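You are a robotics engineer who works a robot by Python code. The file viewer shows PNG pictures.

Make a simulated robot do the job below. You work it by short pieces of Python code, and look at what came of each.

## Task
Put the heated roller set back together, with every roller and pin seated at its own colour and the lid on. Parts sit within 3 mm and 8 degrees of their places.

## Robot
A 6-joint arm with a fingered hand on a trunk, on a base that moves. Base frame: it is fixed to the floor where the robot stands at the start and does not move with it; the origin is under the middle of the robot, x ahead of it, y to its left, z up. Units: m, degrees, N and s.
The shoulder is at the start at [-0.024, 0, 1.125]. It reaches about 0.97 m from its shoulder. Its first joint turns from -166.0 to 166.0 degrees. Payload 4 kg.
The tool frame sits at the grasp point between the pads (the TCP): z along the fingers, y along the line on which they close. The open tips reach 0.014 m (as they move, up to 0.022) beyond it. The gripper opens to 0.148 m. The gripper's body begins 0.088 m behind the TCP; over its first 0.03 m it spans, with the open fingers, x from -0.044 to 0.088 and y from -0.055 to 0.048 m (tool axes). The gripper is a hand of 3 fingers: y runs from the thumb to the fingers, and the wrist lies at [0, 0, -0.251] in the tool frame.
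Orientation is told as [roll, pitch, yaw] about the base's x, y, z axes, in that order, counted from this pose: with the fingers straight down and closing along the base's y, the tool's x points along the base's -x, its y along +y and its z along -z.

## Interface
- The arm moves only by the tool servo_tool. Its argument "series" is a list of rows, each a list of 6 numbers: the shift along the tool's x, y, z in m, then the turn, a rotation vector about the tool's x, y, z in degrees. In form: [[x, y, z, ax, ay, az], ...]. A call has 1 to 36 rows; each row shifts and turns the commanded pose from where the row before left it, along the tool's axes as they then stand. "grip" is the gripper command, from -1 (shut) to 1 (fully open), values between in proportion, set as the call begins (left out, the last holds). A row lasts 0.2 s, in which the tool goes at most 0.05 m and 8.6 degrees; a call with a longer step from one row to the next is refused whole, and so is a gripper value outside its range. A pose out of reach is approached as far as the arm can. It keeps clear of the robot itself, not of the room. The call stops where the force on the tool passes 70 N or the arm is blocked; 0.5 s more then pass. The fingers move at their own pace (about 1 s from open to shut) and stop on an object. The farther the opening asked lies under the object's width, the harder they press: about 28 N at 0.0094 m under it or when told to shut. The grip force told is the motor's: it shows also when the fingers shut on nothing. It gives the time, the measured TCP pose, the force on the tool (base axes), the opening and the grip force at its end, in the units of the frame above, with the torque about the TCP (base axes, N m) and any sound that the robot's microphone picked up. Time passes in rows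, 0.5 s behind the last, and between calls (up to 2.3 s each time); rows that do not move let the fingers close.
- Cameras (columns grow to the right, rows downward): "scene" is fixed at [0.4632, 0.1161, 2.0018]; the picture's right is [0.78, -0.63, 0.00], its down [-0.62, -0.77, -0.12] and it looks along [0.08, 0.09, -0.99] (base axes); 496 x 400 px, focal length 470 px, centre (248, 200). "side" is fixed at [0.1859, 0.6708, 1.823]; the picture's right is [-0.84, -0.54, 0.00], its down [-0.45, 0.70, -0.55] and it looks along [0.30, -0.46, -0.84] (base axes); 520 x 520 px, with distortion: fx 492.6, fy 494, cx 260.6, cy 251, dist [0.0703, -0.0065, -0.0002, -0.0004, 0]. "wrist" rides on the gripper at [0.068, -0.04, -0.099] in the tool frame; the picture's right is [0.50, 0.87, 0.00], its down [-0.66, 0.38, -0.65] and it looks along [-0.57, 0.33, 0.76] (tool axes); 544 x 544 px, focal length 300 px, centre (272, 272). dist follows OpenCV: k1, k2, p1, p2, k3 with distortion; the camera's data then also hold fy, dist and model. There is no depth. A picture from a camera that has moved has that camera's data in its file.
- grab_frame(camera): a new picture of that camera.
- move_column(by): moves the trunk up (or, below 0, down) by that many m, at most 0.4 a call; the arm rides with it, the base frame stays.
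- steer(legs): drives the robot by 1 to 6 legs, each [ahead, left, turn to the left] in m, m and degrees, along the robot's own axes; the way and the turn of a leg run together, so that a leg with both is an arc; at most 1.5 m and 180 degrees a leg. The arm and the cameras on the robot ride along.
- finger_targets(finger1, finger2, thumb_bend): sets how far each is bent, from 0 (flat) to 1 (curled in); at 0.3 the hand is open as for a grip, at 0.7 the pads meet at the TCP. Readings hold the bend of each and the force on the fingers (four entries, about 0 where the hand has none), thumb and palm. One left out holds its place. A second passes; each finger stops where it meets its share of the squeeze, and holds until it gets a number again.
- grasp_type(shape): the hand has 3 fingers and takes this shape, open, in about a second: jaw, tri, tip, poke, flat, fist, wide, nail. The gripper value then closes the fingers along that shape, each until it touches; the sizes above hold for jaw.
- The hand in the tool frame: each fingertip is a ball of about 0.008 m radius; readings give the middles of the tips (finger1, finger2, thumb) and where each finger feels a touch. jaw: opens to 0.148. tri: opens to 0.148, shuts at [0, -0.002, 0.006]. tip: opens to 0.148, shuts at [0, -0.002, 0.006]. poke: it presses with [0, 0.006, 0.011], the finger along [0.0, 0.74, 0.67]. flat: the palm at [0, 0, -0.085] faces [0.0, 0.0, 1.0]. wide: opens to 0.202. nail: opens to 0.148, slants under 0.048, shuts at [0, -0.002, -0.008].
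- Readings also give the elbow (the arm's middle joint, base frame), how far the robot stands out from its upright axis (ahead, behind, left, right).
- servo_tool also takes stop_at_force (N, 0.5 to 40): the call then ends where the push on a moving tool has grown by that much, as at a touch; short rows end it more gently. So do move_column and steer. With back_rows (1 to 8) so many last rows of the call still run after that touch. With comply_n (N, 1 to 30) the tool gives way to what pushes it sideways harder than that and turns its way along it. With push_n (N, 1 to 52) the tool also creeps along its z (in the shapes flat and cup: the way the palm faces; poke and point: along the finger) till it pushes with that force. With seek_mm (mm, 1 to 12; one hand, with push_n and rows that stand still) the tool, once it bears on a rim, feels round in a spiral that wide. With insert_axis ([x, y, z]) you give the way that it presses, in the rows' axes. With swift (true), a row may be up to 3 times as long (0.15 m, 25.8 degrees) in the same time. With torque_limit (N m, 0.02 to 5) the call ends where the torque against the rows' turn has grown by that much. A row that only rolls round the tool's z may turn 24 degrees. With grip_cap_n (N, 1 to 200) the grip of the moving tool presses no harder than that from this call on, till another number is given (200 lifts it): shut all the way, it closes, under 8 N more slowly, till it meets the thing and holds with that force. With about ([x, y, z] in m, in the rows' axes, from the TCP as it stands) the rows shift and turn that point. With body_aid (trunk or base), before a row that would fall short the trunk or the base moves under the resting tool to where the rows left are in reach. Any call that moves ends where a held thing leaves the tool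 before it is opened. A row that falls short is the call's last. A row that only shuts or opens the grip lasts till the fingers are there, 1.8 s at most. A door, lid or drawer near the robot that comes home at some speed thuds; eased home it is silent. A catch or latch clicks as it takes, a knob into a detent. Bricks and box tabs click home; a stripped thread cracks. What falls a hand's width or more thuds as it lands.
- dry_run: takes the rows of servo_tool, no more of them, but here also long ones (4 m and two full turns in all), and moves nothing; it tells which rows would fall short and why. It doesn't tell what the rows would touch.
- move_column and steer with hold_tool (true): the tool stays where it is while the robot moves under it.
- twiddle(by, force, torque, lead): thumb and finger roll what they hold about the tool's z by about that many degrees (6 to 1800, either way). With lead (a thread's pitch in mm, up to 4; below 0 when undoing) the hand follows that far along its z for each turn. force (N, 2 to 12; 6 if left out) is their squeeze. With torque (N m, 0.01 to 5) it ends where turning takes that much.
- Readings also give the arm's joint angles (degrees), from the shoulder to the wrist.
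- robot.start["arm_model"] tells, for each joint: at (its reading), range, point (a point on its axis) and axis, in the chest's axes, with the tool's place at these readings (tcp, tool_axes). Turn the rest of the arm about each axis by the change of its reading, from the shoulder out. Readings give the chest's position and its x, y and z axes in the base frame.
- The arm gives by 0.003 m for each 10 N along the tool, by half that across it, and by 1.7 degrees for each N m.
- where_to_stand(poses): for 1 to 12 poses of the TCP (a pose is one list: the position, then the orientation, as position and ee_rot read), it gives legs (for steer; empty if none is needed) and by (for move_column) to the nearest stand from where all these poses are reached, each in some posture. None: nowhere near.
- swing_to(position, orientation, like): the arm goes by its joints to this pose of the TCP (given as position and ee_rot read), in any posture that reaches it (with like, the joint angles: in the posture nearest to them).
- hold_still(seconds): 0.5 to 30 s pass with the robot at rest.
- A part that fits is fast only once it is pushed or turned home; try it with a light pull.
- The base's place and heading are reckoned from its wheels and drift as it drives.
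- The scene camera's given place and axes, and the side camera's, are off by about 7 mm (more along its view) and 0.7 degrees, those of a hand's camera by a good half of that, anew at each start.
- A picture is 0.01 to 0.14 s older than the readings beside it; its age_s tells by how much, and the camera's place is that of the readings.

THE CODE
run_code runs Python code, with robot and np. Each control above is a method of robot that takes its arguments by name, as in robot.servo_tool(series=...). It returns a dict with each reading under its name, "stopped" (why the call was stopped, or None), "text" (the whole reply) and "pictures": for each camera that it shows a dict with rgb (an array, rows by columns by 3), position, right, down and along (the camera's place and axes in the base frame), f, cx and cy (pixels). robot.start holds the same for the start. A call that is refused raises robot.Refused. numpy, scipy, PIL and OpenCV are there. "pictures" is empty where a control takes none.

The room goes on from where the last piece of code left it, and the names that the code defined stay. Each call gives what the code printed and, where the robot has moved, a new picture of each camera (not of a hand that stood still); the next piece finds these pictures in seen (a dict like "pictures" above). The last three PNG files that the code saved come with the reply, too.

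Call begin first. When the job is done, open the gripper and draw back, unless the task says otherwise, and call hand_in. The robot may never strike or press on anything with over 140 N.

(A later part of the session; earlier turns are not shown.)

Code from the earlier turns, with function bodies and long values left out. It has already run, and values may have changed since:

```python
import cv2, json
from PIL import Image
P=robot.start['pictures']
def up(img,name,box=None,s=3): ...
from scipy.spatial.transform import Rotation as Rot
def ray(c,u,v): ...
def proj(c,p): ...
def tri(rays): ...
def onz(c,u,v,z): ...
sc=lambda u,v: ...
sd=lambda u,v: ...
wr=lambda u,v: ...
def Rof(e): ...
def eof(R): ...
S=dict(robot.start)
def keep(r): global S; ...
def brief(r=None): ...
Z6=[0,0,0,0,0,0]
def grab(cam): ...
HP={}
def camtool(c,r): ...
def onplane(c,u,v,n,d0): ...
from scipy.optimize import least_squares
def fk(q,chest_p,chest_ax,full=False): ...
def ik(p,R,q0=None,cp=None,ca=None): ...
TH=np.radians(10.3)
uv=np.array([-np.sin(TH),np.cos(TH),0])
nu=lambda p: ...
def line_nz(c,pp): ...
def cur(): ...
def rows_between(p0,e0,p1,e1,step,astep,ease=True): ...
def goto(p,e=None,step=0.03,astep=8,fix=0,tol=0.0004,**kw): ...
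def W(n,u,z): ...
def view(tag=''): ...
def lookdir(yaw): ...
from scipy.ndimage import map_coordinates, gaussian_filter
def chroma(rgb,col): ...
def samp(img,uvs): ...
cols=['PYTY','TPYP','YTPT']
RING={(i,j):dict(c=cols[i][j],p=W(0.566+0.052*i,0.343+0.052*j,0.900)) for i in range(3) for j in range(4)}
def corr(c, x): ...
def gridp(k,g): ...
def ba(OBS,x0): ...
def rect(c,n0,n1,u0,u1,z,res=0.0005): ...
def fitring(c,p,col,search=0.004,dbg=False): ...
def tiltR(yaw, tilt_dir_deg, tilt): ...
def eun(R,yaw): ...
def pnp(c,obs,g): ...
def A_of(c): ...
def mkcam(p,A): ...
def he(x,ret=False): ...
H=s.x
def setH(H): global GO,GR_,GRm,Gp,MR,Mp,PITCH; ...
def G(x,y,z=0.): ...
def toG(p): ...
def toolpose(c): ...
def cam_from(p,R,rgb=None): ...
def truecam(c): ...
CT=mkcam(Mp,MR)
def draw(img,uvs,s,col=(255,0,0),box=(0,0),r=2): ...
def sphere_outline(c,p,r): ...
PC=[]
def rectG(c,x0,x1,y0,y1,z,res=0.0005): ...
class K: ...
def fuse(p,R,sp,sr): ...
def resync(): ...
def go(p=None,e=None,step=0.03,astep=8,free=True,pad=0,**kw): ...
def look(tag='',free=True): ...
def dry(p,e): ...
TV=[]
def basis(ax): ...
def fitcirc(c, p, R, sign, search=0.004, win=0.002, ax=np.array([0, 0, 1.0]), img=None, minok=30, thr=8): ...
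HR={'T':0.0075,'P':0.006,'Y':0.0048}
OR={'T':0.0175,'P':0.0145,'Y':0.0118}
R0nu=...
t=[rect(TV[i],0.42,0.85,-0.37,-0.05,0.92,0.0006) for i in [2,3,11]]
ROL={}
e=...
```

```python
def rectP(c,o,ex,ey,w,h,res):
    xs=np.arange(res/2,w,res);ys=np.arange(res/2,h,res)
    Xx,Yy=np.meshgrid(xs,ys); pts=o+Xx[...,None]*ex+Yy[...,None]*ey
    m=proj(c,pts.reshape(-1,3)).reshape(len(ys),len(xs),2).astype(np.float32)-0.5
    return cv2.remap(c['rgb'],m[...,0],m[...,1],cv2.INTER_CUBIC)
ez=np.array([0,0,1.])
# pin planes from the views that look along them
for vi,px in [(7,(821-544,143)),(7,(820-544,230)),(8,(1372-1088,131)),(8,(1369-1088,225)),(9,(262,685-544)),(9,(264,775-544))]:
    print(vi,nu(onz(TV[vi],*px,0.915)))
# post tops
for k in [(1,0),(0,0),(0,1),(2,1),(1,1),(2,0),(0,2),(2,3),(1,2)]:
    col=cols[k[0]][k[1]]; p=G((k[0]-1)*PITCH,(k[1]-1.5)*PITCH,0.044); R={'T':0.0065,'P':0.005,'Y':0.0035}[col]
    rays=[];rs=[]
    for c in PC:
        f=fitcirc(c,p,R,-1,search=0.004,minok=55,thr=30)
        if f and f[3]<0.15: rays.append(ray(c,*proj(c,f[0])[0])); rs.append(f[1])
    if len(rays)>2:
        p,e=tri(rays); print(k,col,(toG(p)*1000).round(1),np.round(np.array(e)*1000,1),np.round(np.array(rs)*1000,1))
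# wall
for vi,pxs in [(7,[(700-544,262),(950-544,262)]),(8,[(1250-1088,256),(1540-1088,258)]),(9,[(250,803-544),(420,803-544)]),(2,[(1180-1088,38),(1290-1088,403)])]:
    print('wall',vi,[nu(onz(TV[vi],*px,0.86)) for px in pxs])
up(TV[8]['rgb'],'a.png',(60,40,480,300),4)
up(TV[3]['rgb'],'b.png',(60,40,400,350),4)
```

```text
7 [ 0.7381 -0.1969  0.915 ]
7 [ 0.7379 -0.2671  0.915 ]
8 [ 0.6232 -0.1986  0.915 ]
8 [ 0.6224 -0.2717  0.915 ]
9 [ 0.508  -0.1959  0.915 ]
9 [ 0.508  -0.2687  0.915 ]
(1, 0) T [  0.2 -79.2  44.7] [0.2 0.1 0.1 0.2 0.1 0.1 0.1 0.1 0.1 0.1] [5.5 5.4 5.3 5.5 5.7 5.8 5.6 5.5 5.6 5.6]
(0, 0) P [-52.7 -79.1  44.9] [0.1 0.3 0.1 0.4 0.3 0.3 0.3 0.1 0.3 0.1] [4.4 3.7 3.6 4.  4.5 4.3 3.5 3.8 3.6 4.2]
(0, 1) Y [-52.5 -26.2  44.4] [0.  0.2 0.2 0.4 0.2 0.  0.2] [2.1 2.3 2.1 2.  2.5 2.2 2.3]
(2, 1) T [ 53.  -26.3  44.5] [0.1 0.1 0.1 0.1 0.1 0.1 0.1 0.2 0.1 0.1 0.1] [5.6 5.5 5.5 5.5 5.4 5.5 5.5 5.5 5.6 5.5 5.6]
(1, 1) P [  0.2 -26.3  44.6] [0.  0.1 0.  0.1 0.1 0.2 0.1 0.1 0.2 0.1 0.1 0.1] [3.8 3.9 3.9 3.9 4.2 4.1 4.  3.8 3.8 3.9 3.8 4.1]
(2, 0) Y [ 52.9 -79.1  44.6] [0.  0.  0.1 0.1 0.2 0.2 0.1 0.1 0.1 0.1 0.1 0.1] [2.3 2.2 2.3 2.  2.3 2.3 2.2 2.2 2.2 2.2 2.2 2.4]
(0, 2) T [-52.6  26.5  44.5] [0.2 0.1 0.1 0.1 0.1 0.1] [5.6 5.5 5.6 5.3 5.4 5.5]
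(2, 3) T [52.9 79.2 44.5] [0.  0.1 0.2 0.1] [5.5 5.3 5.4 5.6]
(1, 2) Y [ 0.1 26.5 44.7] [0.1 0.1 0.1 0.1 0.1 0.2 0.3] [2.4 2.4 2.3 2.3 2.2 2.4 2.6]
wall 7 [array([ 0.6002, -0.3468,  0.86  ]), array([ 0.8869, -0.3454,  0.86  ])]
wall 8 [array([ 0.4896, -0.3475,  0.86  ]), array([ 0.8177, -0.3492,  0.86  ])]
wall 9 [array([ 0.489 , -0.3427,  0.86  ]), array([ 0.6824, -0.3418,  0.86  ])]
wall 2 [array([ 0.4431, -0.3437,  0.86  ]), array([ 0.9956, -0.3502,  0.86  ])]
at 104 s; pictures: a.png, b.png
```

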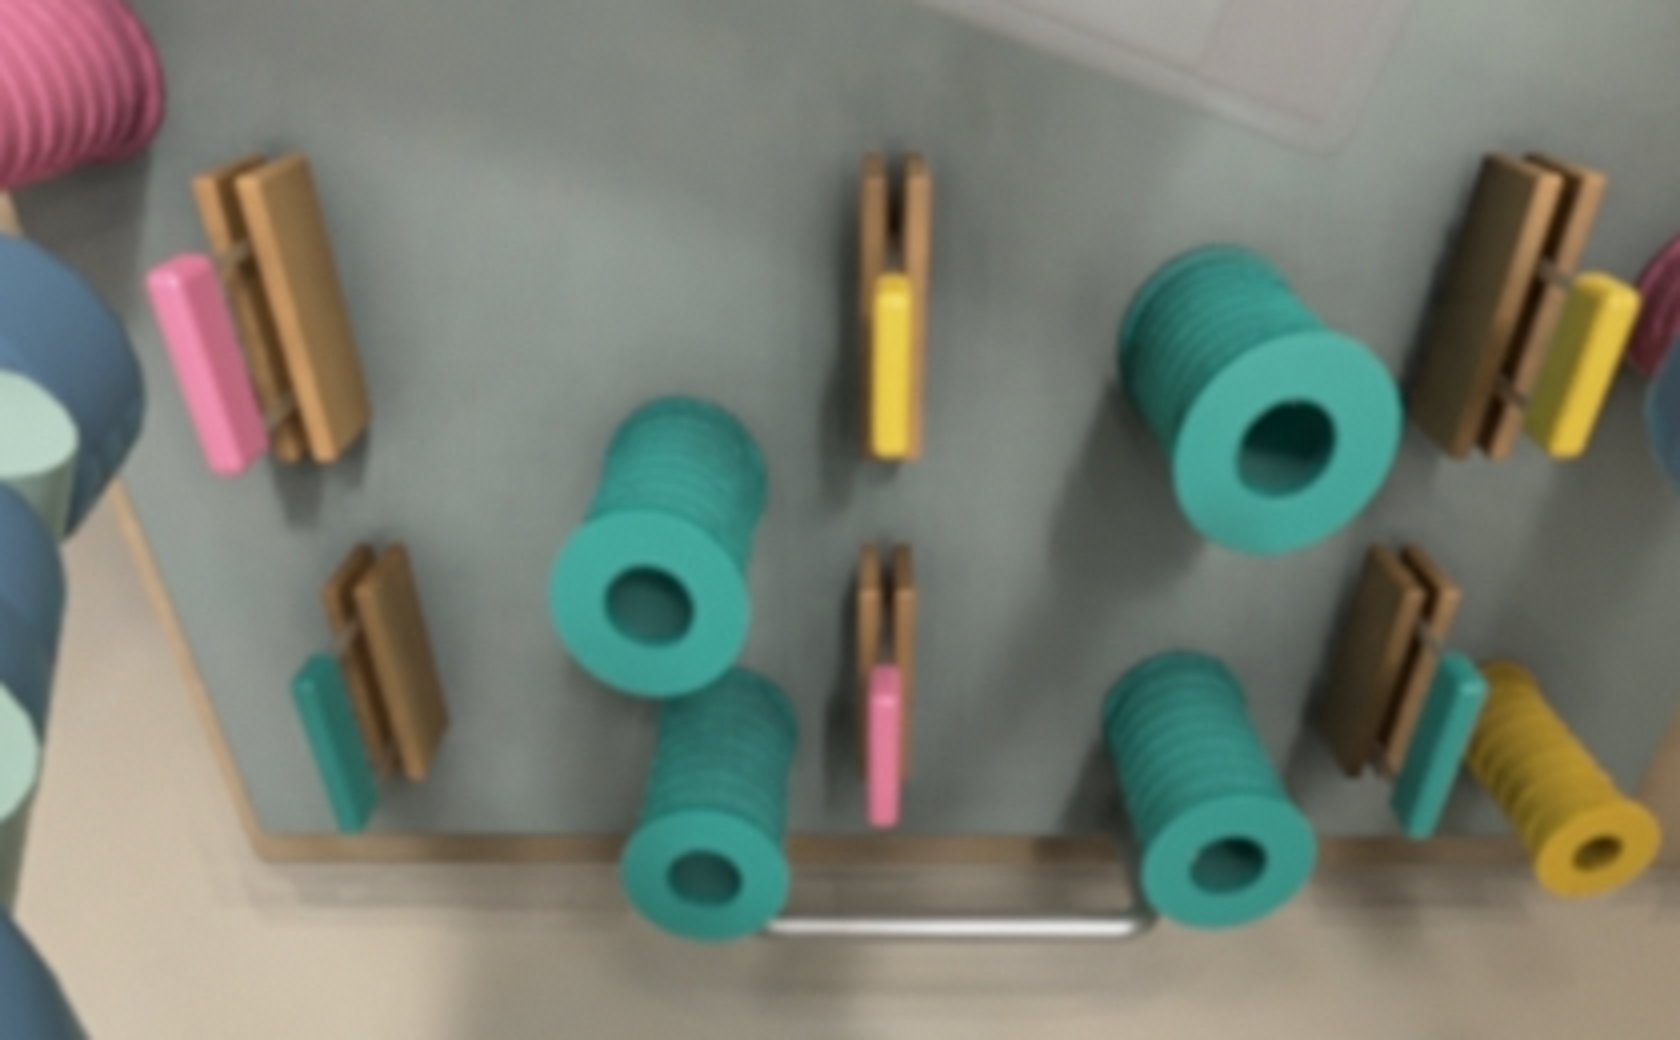

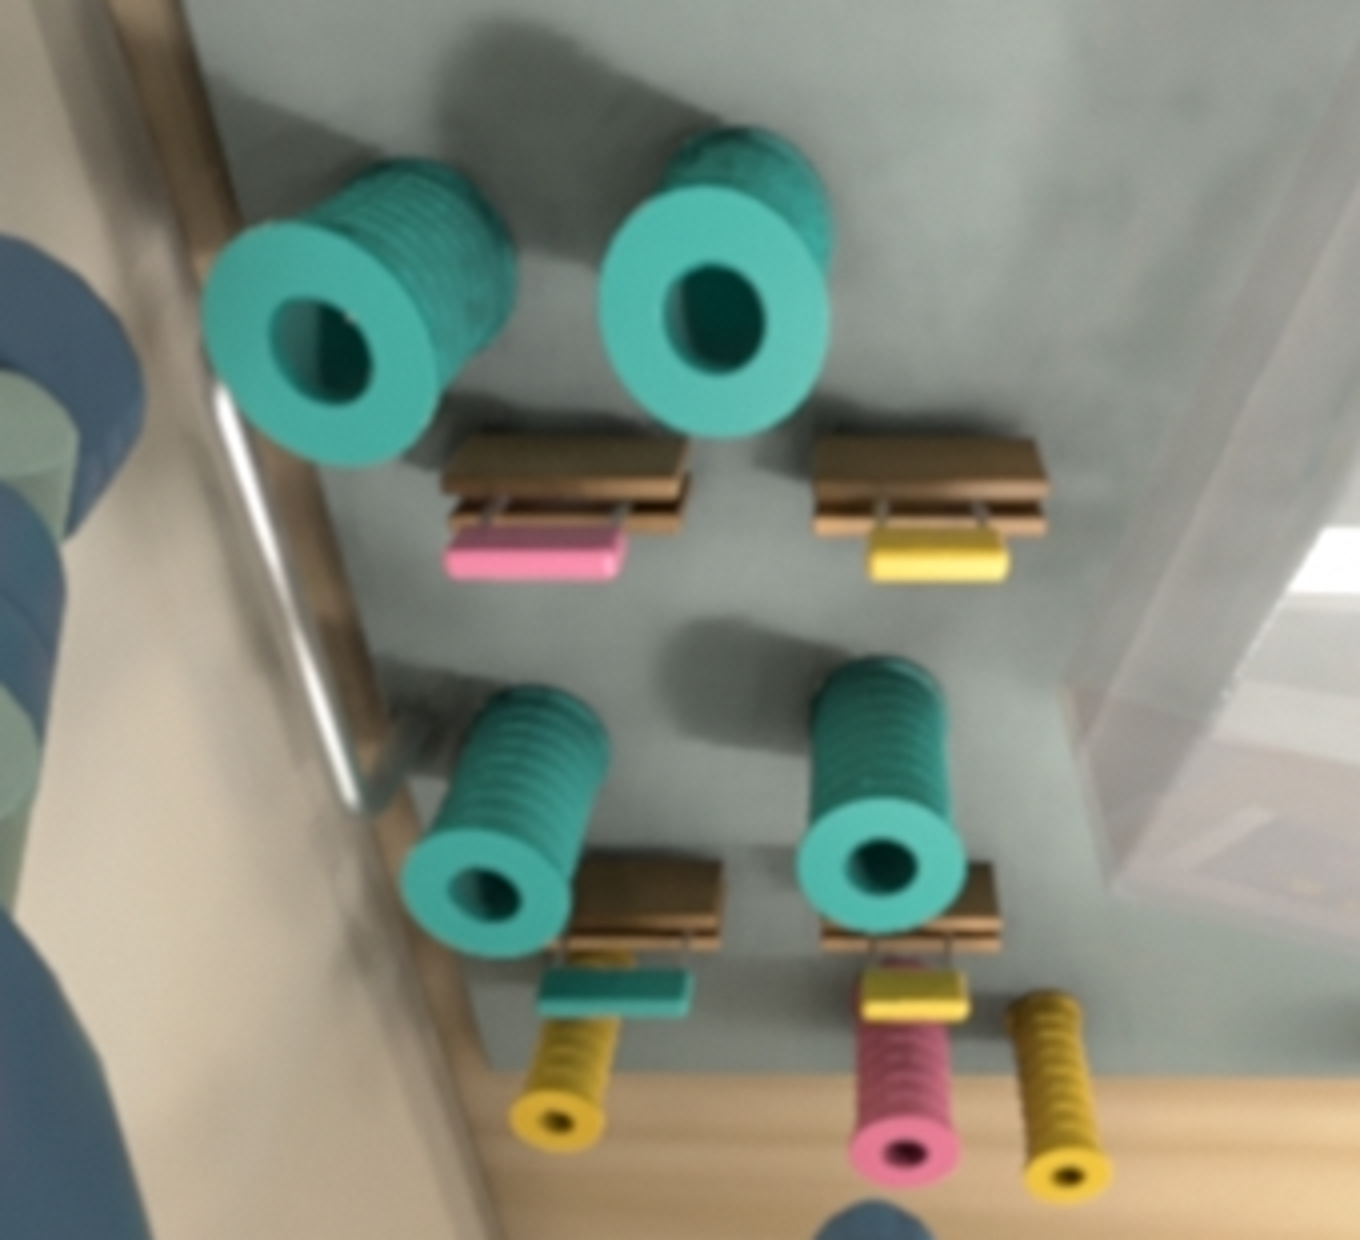

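```python
def gridlines(im,res,step=0.01,col=(255,255,255)):
    im=im.copy(); o=im.copy(); d=step/res
    for x in np.arange(0,im.shape[1],d): cv2.line(o,(int(round(x-0.5)),0),(int(round(x-0.5)),im.shape[0]),col,1)
    for y in np.arange(0,im.shape[0],d): cv2.line(o,(0,int(round(y-0.5))),(im.shape[1],int(round(y-0.5))),col,1)
    return cv2.addWeighted(im,0.7,o,0.3,0)
t=[]
for n,vis in [(0.508,[10,2]),(0.623,[11,3]),(0.738,[3,11])]:
    t.append(np.hstack([gridlines(rectP(TV[i],W(n,-0.16,0.93),-uv,-ez,0.15,0.08,0.0002),0.0002) for i in vis]))
Image.fromarray(np.vstack(t)).save('a.png')
```

```text
at 104 s; pictures: a.png
```

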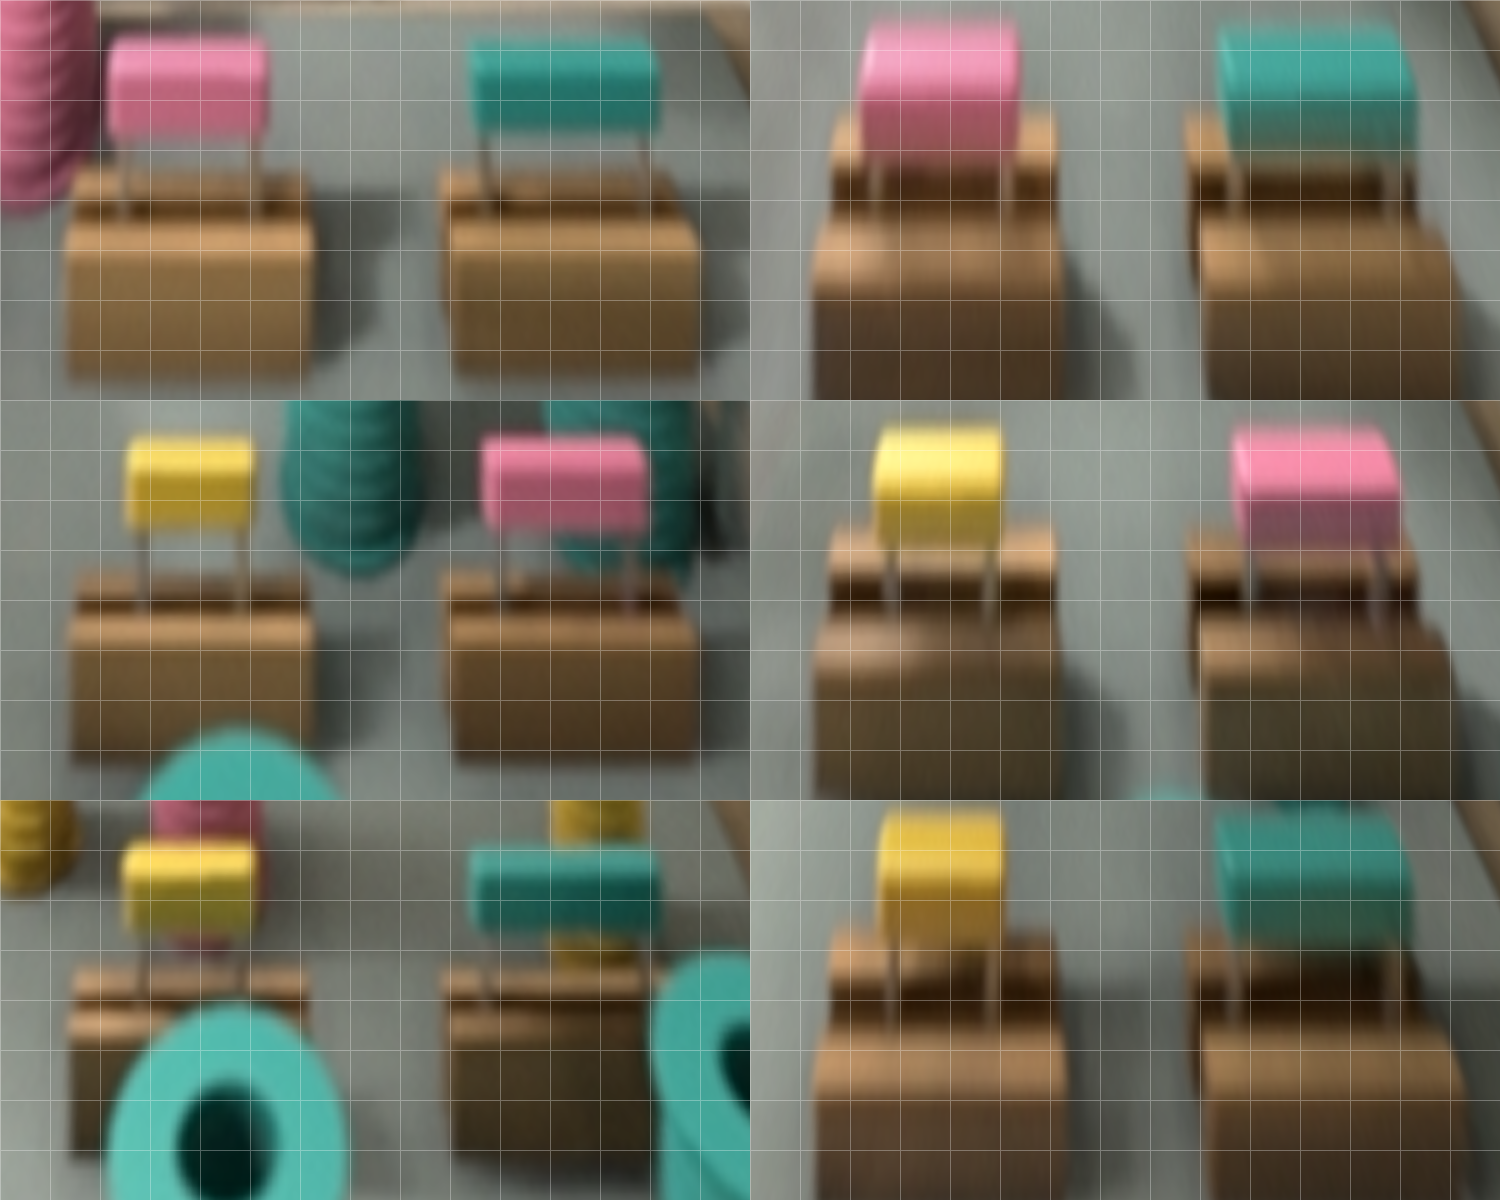

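```python
def postp(k,z=0.): return G((k[0]-1)*PITCH,(k[1]-1.5)*PITCH,z)
ROL['P1']=onz(TV[0],352,107,0.925); print('P1',nu(ROL['P1']))
known={k:ROL[k] for k in ROL}
known.update(postT_a=postp((2,3),.0446),postT_b=postp((1,0),.0446),postT_c=postp((0,2),.0446),postT_d=postp((2,1),.0446),ringT_a=postp((2,3)),ringP=postp((0,0)),ringY=postp((0,3)),sleeveY=G(-0.065,-0.1518,0.0205),sleeveP=G(0.065,-0.1548,0.0205))
FIX={}
pts0={'P1':((381,678),(735,698)),'Y1':((621,885),(851,442)),'P2':((773,1011),(908,307)),'T1':((967,963),(807,191)),'T2':((1050,1024),(831,132)),'T3':((1039,804),(654,177)),'T4':((1154,884),(690,96)),'Y2':((861,431),(351,372)),'P3':((922,487),(395,315)),'Y3':((1077,626),(488,186)),'P4':((1123,682),(528,148)),'Y4':((1223,789),(594,73)),'postT_a':((209,119),(110,1098)),'postT_b':((335,326),(355,861)),'postT_c':((162,286),(346,1077)),'postT_d':((327,214),(222,913)),'ringT_a':((221,144),(132,1123)),'ringP':((292,400),(451,925)),'ringY':((119,255),(310,1201)),'sleeveY':((358,475),(521,806)),'sleeveP':((487,334),(325,728))}
for nm,i,f in [('scene',0,sc),('side',1,sd)]:
    s=least_squares(lambda x:np.concatenate([proj(corr(P[nm],x),known[k])[0]-np.array(f(*pts0[k][i])) for k in known]),np.zeros(6),x_scale=0.001)
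    FIX[nm]=corr(P[nm],s.x); print(nm,s.x.round(4),np.std(s.fun))
def t2(a,b): 
    p,e=tri([ray(FIX['scene'],*sc(*a)),ray(FIX['side'],*sd(*b))]); return p,round(e[0],4)
for nm,a,b in [('lid1',(724,382),(333,472)),('lid2',(976,767),(640,207)),('lid3',(746,925),(845,331)),('lid4',(490,535),(548,625)),('knob',(738,643),(593,378)),('hL1',(563,412),(395,637)),('hL2',(463,520),(543,688)),('hR1',(1168,931),(722,93)),('trayc1',(678,277),(216,617)),('trayc2',(333,669),(741,810)),('b1',(552,349),(324,694)),('b2',(377,548),(596,793)),('b3',(54,272),(356,1302)),('b4',(226,82),(41,1160))]:
    p,e=t2(a,b); print(nm,nu(p),e,toG(p).round(4))
print('handle',nu(tri([ray(TV[8],60+765/4,40+925/4),ray(TV[3],60+220/4,40+390/4)])[0]),nu(tri([ray(TV[8],60+1145/4,40+925/4),ray(TV[3],60+357/4,40+810/4)])[0]))
for g,off,th,f1 in [(-0.45,0,[(141,128),(326,96)],[(826,140),(668,70)]),(-0.85,925,[(1157,151),(1316,123)],[(1661,159),(1519,100)])]:
    for u,v in th: 
        p=onplane(CT,(u-off)/1.7,v/1.7+150,np.array([1,0,0.]),0.0095); print(g,'th',p.round(4))
    for u,v in f1: 
        p=onplane(CT,(u-off)/1.7,v/1.7+150,np.array([.5,-.866,0.]),0.0095); print(g,'f1',round(p@[.866,.5,0],4),p[2].round(4))
for k,vi in [('T1',3),('T3',4),('P2',2),('P4',11),('Y3',11),('Y1',1)]:
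    c=TV[vi]; f=fitcirc(c,ROL[k],OR[k[0]],-1,search=0.001,img=chroma(c['rgb'],k[0])*200); print(k,f[1:] if f else None)
```

```text
P1 [0.4738 0.1666 0.925 ]
scene [ 0.0084 -0.0108  0.0118 -0.0004 -0.0014  0.0029] 0.22656349112995444
side [-0.0023  0.0005  0.0014 -0.0035 -0.0025 -0.0023] 0.2223694975884679
lid1 [0.7645 0.1228 0.9434] 0.0002 [ 0.1333 -0.3021  0.0554]
lid2 [ 0.6764 -0.158   0.9459] 0.0001 [ 0.0431 -0.5823  0.0579]
lid3 [ 0.5067 -0.1112  0.9403] 0.0002 [-0.1262 -0.5343  0.0523]
lid4 [0.5903 0.1731 0.9445] 0.0014 [-0.0405 -0.2506  0.0565]
knob [0.6364 0.0072 0.9648] 0.0 [ 0.0044 -0.4169  0.0768]
hL1 [0.6886 0.1957 0.9032] 0.0001 [ 0.058  -0.2287  0.0152]
hL2 [0.5875 0.1972 0.9104] 0.0007 [-0.0432 -0.2265  0.0224]
hR1 [ 0.6819 -0.3256  0.9075] 0.0 [ 0.0474 -0.7499  0.0195]
trayc1 [0.8242 0.2041 0.8553] 0.0009 [ 0.1936 -0.2213 -0.0326]
trayc2 [0.4552 0.2046 0.8614] 0.0006 [-0.1754 -0.2181 -0.0265]
b1 [0.7228 0.235  0.8734] 0.0003 [ 0.0924 -0.1896 -0.0146]
b2 [0.5375 0.2343 0.8772] 0.0007 [-0.0929 -0.189  -0.0108]
b3 [0.5359 0.5359 0.8731] 0.0021 [-0.0923  0.1126 -0.0149]
b4 [0.7192 0.5361 0.8783] 0.0001 [ 0.091   0.1115 -0.0096]
handle [ 0.5947 -0.3234  0.9126] [ 0.6851 -0.325   0.91  ]
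-0.45 th [ 0.0095 -0.0566 -0.0433]
-0.45 th [ 0.0095 -0.0378 -0.0176]
-0.45 f1 0.0545 -0.0431
-0.45 f1 0.0435 -0.0123
-0.85 th [ 0.0095 -0.0462 -0.0407]
-0.85 th [ 0.0095 -0.0254 -0.0163]
-0.85 f1 0.0445 -0.0404
-0.85 f1 0.0298 -0.011
T1 (np.float64(0.01813959891087902), 59, 0.2417866150744139)
T3 (np.float64(0.018018738804610215), 57, 0.11631098351310598)
P2 (np.float64(0.015458459673207034), 56, 0.07259000787207714)
P4 (np.float64(0.015604123503092046), 63, 0.13664559576748303)
Y3 (np.float64(0.01222758388007713), 57, 0.05758114540299175)
Y1 (np.float64(0.012335609868745889), 57, 0.08736944126201607)
at 104 s; pictures: none, as the robot has not moved
```

```python
tcp0=np.array([0.4392,-0.1164,1.0698]); d2=np.array([np.cos(np.radians(30)),np.sin(np.radians(30)),0]); n2=np.array([-d2[1],d2[0],0])
for g,pp in [(-0.45,[(86,270),(97,317),(118,330)]),(-0.85,[(104,715-440),(123,759-440),(145,771-440)])]:
    out=[]
    for (u,v),o in zip(pp,[0.009,0.009,0]):
        p=onplane(P['side'],315+u/4,50+v/4,n2,tcp0@n2+o)-tcp0; out.append([p@d2,-p[2]])
    out=np.array(out); print(g,out.round(4),(out-out[2]).round(4))
t=[]
for g in [-0.45,-0.85]:
    t.append(cv2.resize(HP['jaw',g][1]['rgb'][60:160,320:420],None,fx=8,fy=8,interpolation=cv2.INTER_CUBIC))
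Image.fromarray(np.hstack(t)).save('a.png')
```

```text
-0.45 [[ 0.0519 -0.0476]
 [ 0.042  -0.0161]
 [ 0.028   0.001 ]] [[ 0.0239 -0.0486]
 [ 0.014  -0.0171]
 [ 0.      0.    ]]
-0.85 [[ 0.0423 -0.0446]
 [ 0.0281 -0.0151]
 [ 0.0135  0.0012]] [[ 0.0287 -0.0458]
 [ 0.0146 -0.0164]
 [ 0.      0.    ]]
at 104 s; pictures: a.png
```

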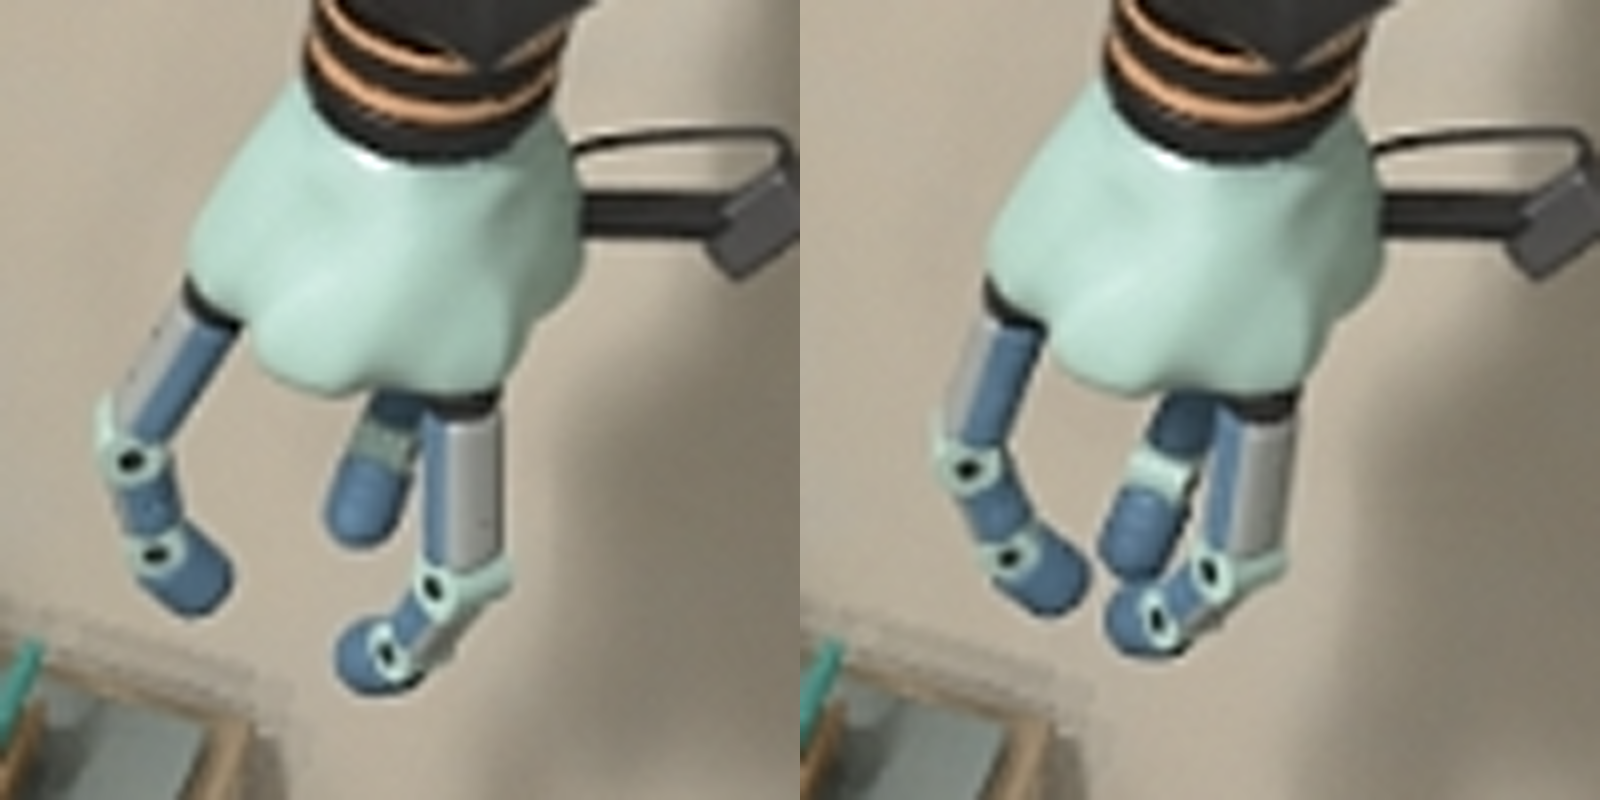

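```python
OR={'T':0.018,'P':0.0153,'Y':0.0123}; HR={'T':0.0078,'P':0.0063,'Y':0.0048}; RL=0.061
FD=[np.array([.866,.5,0]),np.array([-.866,.5,0]),np.array([0,-1.,0])]
def handpts(r):
    rr=[r]*3 if np.isscalar(r) else r
    P_=[];R_=[]
    for d,r in zip(FD,rr):
        J=[(r,0.006,0.0088),(r+0.0145,-0.012,0.0098),(0.0335+0.75*r,-0.042,0.012),(0.036,-0.09,0.012)]
        for a,b in zip(J[:-1],J[1:]):
            for t in np.linspace(0,1,6):
                x=np.array(a)*(1-t)+np.array(b)*t; P_.append(d*x[0]+ez*x[1]);R_.append(x[2])
    for a in np.linspace(0,2*np.pi,24,endpoint=False):
        for z in [-0.092,-0.13]: P_.append([0.044*np.cos(a),0.044*np.sin(a),z]);R_.append(0.005)
    P_.append([0.07,-0.04,-0.105]);R_.append(0.028)
    P_.append([0,0,-0.251]);R_.append(0.06)
    return np.array(P_),np.array(R_)
def sd_cyl(Q,c,r,z0,z1):
    dx=np.linalg.norm(Q[:,:2]-c[:2],axis=1)-r; dz=np.maximum(Q[:,2]-z1,z0-Q[:,2])
    return np.minimum(np.maximum(dx,dz),0)+np.hypot(np.maximum(dx,0),np.maximum(dz,0))
def sd_box(Q,c,yaw,h):
    R=Rot.from_euler('z',yaw).as_matrix(); q=np.abs((Q-c)@R)-h
    return np.minimum(q.max(1),0)+np.linalg.norm(np.maximum(q,0),axis=1)
SPAN={'Y':0.020,'P':0.026,'T':0.032}
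PINS={'pP1':W(0.508,-0.198,0.918),'pT1':W(0.508,-0.273,0.918),'pY1':W(0.623,-0.198,0.918),'pP2':W(0.623,-0.273,0.918),'pY2':W(0.738,-0.198,0.918),'pT2':W(0.738,-0.273,0.918)}
SLC='YTPTYP'  # from x=-0.065 up
SLY=-0.1418
OB={}
for k,p in ROL.items(): OB[k]=('c',p.copy(),OR[k[0]],0.864,0.925)
for k,p in PINS.items():
    OB[k]=('b',p-ez*0.027,TH,np.array([0.003,SPAN[k[1]]/2+0.003,0.027])); OB['st'+k]=('b',p-ez*0.0415,TH,np.array([0.007,0.025,0.0125]))
lc=np.array([W(0.7645,0.1228,0),W(0.6764,-0.158,0),W(0.5067,-0.1112,0),W(0.5903,0.1731,0)]); dl=lc[0]-lc[1]+lc[3]-lc[2]; LYAW=np.arctan2(dl[1],dl[0])-np.pi/2
print(np.degrees(LYAW),np.linalg.norm(dl)/2,np.linalg.norm(lc[0]-lc[3]+lc[1]-lc[2])/2,nu(lc.mean(0)))
OB['lid']=('b',lc.mean(0)+ez*0.904,LYAW,np.array([0.092,0.151,0.041])); OB['knob']=('c',W(0.6364,0.0072,0),0.016,0.94,0.968)
OB['hR']=('b',W(0.64,-0.325,0.888),TH,np.array([0.055,0.005,0.025])); OB['hL']=('b',W(0.64,0.197,0.888),TH,np.array([0.055,0.005,0.025]))
OB['wall']=('b',W(0.6,-0.445,1.),TH,np.array([1,0.1,1]))
PR={'T':0.0065,'P':0.005,'Y':0.0035}
for k in RING: OB['post%d%d'%k]=('c',postp(k),PR[RING[k]['c']],GO[2],GO[2]+0.045)
for i,c in enumerate(SLC): OB['sl%d'%i]=('b',G(-0.065+0.026*i,SLY,0.01),H[3],np.array([0.0053,SPAN[c]/2+0.0053,0.0105]))
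def clear(p,R,r,skip=(),OB_=None,lift=(0,0.01,0.02,0.035)):
    P_,R_=handpts(r); Q=np.concatenate([P_@R.T+p+ez*l for l in lift]); R_=np.tile(R_,len(lift)); best=(9,None)
    for k,o in (OB_ or OB).items():
        if k in skip: continue
        if k!='wall' and np.linalg.norm(o[1][:2]-p[:2])>0.3: continue
        d=(sd_cyl(Q,*o[1:]) if o[0]=='c' else sd_box(Q,*o[1:]))-R_
        if d.min()<best[0]: best=(round(float(d.min()),4),k)
    return best
SH=np.array(S['chest position'])+np.array(S['chest axes'][0])*0.03
def yawrange(p):
    phi=np.degrees(np.arctan2(p[1]-SH[1],p[0]-SH[0])); return phi-250,phi+70
DEPTH=0.010
def pickpose(k,yaw,tilt):
    R=tiltR(yaw,np.degrees(TH)-90,tilt); return ROL[k]-ez*DEPTH-R[:,2]*0.006,R
def bestpick(k,tilts=(0,),OB_=None):
    out=[]
    for tl in tilts:
        for yaw in np.arange(*np.round(yawrange(ROL[k]),-1),5):
            p,R=pickpose(k,yaw,tl); out.append((clear(p,R,OR[k[0]]+0.012,(k,),OB_),float(yaw),tl))
    out.sort(key=lambda x:-x[0][0]); return out
for k in ROL:
    print(k,bestpick(k)[:3], bestpick(k,(8,))[:2] if k in('T2','T4','Y4') else '')
```

```text
-6.600881132942981 0.29530446153080714 0.178672619614758 [0.6345 0.0067 0.    ]
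P1 [((0.0699, 'lid'), -95.0, 0), ((0.0699, 'lid'), 25.0, 0), ((0.0685, 'lid'), -100.0, 0)] 
Y1 [((0.0136, 'lid'), -215.0, 0), ((0.0136, 'lid'), -95.0, 0), ((0.0136, 'lid'), 25.0, 0)] 
P2 [((0.0186, 'lid'), -245.0, 0), ((0.0186, 'lid'), -125.0, 0), ((0.0186, 'lid'), -5.0, 0)] 
T1 [((0.0104, 'T2'), -260.0, 0), ((0.0104, 'T2'), -140.0, 0), ((0.0104, 'T2'), -20.0, 0)] 
T2 [((-0.0134, 'wall'), -195.0, 0), ((-0.0134, 'wall'), -190.0, 0), ((-0.0134, 'wall'), -185.0, 0)] [((-0.0031, 'hR'), -190.0, 8), ((-0.0031, 'hR'), -70.0, 8)]
T3 [((0.0138, 'pY1'), -210.0, 0), ((0.0138, 'pY1'), -90.0, 0), ((0.0138, 'pY1'), 30.0, 0)] 
T4 [((-0.0097, 'wall'), -195.0, 0), ((-0.0097, 'wall'), -190.0, 0), ((-0.0097, 'wall'), -185.0, 0)] [((0.007, 'hR'), -180.0, 8), ((0.007, 'hR'), -60.0, 8)]
Y2 [((0.0181, 'lid'), -170.0, 0), ((0.0181, 'lid'), -50.0, 0), ((0.0181, 'lid'), 70.0, 0)] 
P3 [((0.0192, 'lid'), -245.0, 0), ((0.0192, 'lid'), -125.0, 0), ((0.0192, 'lid'), -5.0, 0)] 
Y3 [((0.0148, 'P4'), -180.0, 0), ((0.0148, 'P4'), -60.0, 0), ((0.0139, 'P4'), -185.0, 0)] 
P4 [((0.0145, 'Y3'), -250.0, 0), ((0.0145, 'Y3'), -130.0, 0), ((0.0145, 'Y3'), -10.0, 0)] 
Y4 [((-0.0059, 'wall'), -205.0, 0), ((-0.0059, 'wall'), -200.0, 0), ((-0.0059, 'wall'), -195.0, 0)] [((0.0124, 'pT2'), -155.0, 8), ((0.0124, 'pT2'), -35.0, 8)]
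at 104 s; pictures: none, as the robot has not moved
```

```python
gval=lambda gap: float(np.clip(gap/0.074-1,-1,1))
ZT=1.045
def travel(p,e,z=ZT,**kw):
    if K.p[2]<z-0.004: 
        r=go([K.p[0],K.p[1],z],**kw)
        if r['stopped']: return r
    return go([p[0],p[1],z],e,step=0.035,**kw)
def overlay(c,curves,box=None,s=3,name=None):
    box=box or (0,0,c['rgb'].shape[1],c['rgb'].shape[0])
    im=cv2.resize(c['rgb'][box[1]:box[3],box[0]:box[2]],None,fx=s,fy=s,interpolation=cv2.INTER_CUBIC)
    for cu,col in curves: draw(im,proj(c,cu),s,col,box[:2],1)
    if name: Image.fromarray(im).save(name)
    return im
def circ(p,R,ax=ez,n=36):
    e1,e2=basis(np.array(ax,float));a=np.linspace(0,2*np.pi,n,endpoint=False);return p+R*(np.outer(np.cos(a),e1)+np.outer(np.sin(a),e2))
def hover_roller(k,yaw,tilt=0):
    p,R=pickpose(k,yaw,tilt); e=eun(R,yaw); col=k[0]
    r=travel(p,e,grip=gval(2*OR[col]+0.008)); assert not r['stopped']
    r=go(p+ez*0.032,step=0.02); assert not r['stopped']
    c=look('pick'); f=fitcirc(c,ROL[k],HR[col],1,search=0.004)
    print('hover',k,((f[0]-ROL[k])*1000).round(1),np.round(f[1]*1000,2),f[2:], 'gap',S['finger_gap'])
    assert abs(f[1]-HR[col])<0.0007 and f[3]<0.25
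    ROL[k]=f[0]
    return c
go(W(0.70,-0.15,1.045),-150.)
c=hover_roller('P1',-95.)
overlay(c,[(circ(ROL['P1'],HR['P']),(255,255,255)),(circ(ROL['P1'],OR['P']),(0,0,255)),(circ(ROL['P1']-ez*RL,OR['P']),(0,0,255))],(170,90,400,330),4,'a.png');brief()
```

```text
hover P1 [0.7 1.9 0. ] 6.36 (72, 0.04328313602372136) gap 0.0391
t 112.2 p [0.4339, 0.247, 0.9523] e [0.1, -0.1, -94.7] F [0.2, 0.5, 0.6] T [0.02, -0.02, 0.0] gap 0.0391 gf 0.0 stop None
at 112 s; pictures: scene, wrist, side, a.png
```

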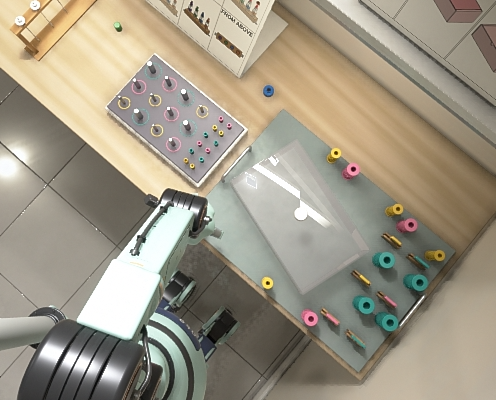

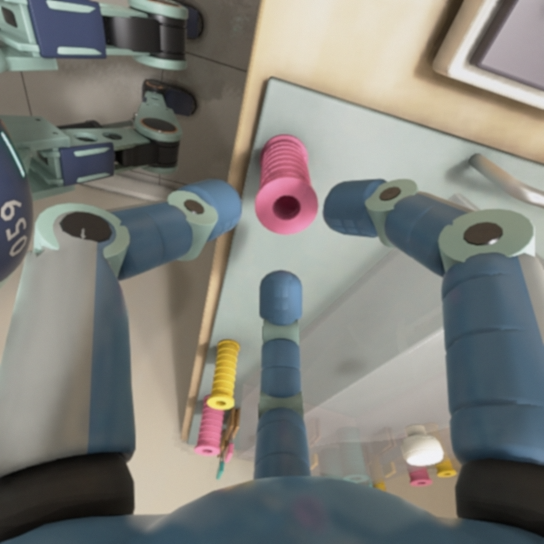

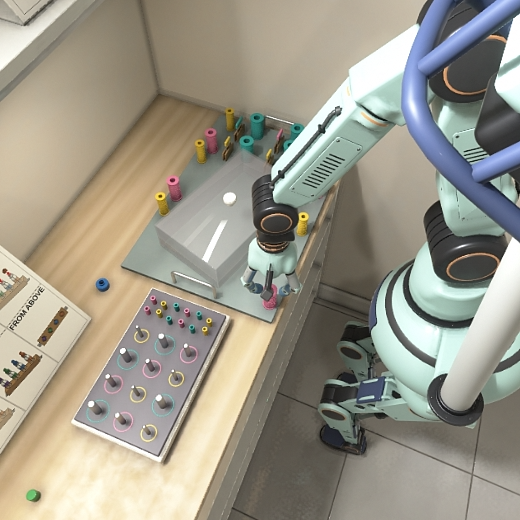

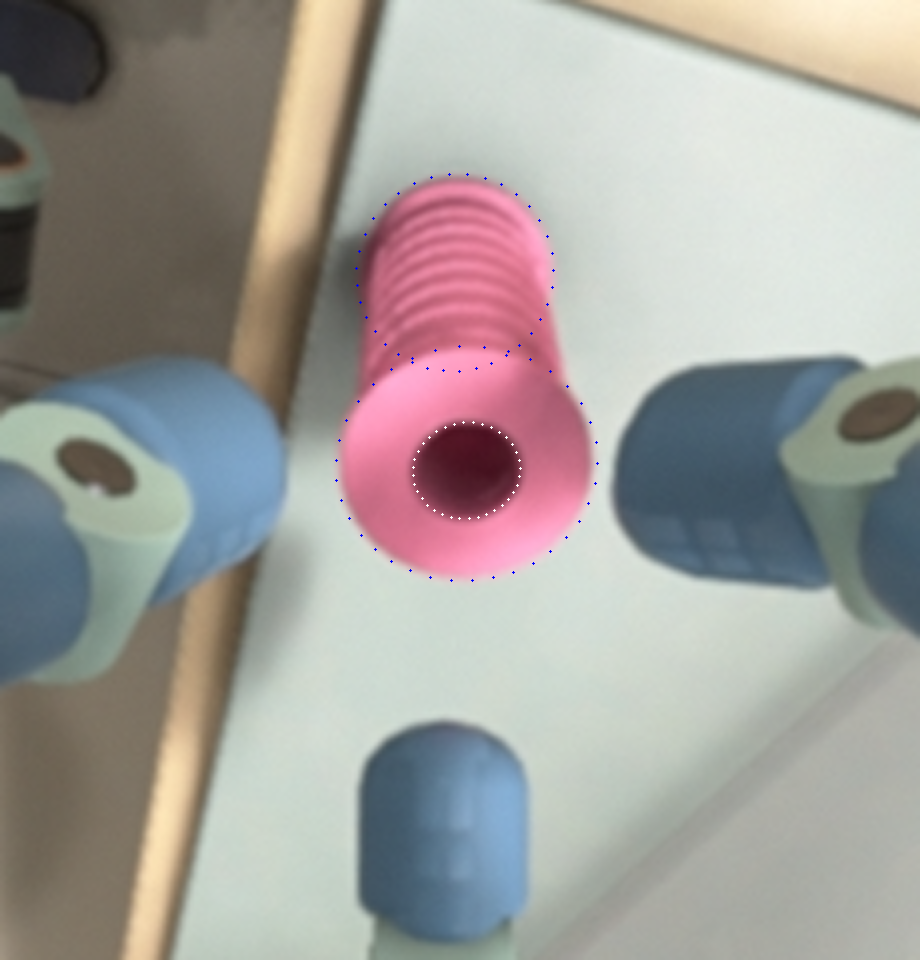

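```python
OR={'T':0.018,'P':0.015,'Y':0.012}
def close(cap=8,n=4):
    r=keep(robot.servo_tool(series=[Z6]*n,grip=-1,grip_cap_n=cap)); return r
p,R=pickpose('P1',-95.,0)
go(p+ez*0.03,free=False); r=go(p,step=0.005,stop_at_force=5); brief()
c0=look('pre')
r=close(8); print(r['text'])
c1=look('gripped',free=True)
r=go(K.p+ez*0.02,step=0.006); print(r['text'])
c2=look('lifted')
t=[overlay(c,[(circ(ROL['P1']+ez*dz,HR['P']),(255,255,255)),(circ(ROL['P1']+ez*dz,OR['P']),(0,0,255)),(circ(ROL['P1']+ez*(dz-RL),OR['P']),(0,0,255))],(200,130,370,330),3) for c,dz in [(c0,0),(c1,0),(c2,0.02)]]
Image.fromarray(np.hstack(t)).save('a.png')
```

```text
t 115.1 p [0.4367, 0.2507, 0.9224] e [0.1, -0.1, -94.7] F [0.0, -0.9, 0.3] T [0.02, -0.03, 0.02] gap 0.0391 gf 0.0 stop None
time_s: 116.6
position: [0.4368, 0.2508, 0.9225]
ee_rot: [0.1, -0.1, -94.7]
wrist_force: [0.0, -0.5, 0.3]
mean force: [-0.1, 0.0, 0.06]
torque: [0.01, -0.02, 0.01]
finger_gap: 0.0226
grip_force: 7.5
shape: jaw
bend: [0.65, 0.64, 0.64]
finger forces: [6.2, 6.9, 0.0, 0.0, 6.9, 0.0]
fingertips: [[0.014, 0.0093, 0.0043], [-0.0157, 0.0099, 0.005], [-0.0001, -0.0173, 0.0057]]
touch: [[0.0107, 0.006, 0.0054], [-0.0125, 0.0057, 0.0052], [-0.0009, -0.0132, 0.004]]
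joint angles: [-21.0, 10.5, 0.0, 137.7, -6.5, 24.9, 42.0]
elbow: [0.2906, 0.1455, 1.4698]
joints allow a turn about the tool's z of: [130.0, -210.0]
trunk travel left (down, up): [-0.275, 0.042]
robot x, y, heading: [0.1739, 0.0887, 10.7]
stands out: [0.342, 0.278, 0.336, 0.26]
chest position: [0.1264, 0.077, 1.1288]
chest axes: [[0.9745, 0.1812, -0.1322], [-0.1828, 0.9832, 0.0], [0.13, 0.0242, 0.9912]]
stops so far: 1
time_s: 118.3
position: [0.437, 0.2498, 0.9417]
ee_rot: [0.1, -0.1, -94.7]
wrist_force: [-0.4, -0.7, -0.3]
torque: [0.0, -0.01, -0.02]
finger_gap: 0.0226
grip_force: 7.9
shape: jaw
bend: [0.65, 0.64, 0.64]
finger forces: [5.8, 7.3, 0.1, 0.0, 7.2, 0.0]
fingertips: [[0.014, 0.0093, 0.0043], [-0.0157, 0.0091, 0.0062], [-0.0001, -0.0173, 0.0057]]
touch: [[0.0111, 0.0065, 0.0051], [-0.0117, 0.0059, 0.0047], [-0.001, -0.013, 0.0035]]
joint angles: [-21.1, 7.3, 0.0, 137.1, -5.7, 28.6, 41.3]
elbow: [0.2768, 0.1365, 1.4794]
joints allow a turn about the tool's z of: [130.0, -210.0]
trunk travel left (down, up): [-0.275, 0.042]
robot x, y, heading: [0.1739, 0.0887, 10.7]
stands out: [0.342, 0.278, 0.336, 0.26]
chest position: [0.1263, 0.077, 1.1288]
chest axes: [[0.9745, 0.1812, -0.1322], [-0.1828, 0.9832, 0.0], [0.13, 0.0242, 0.9912]]
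stops so far: 1
at 118 s; pictures: scene, wrist, side, a.png
```

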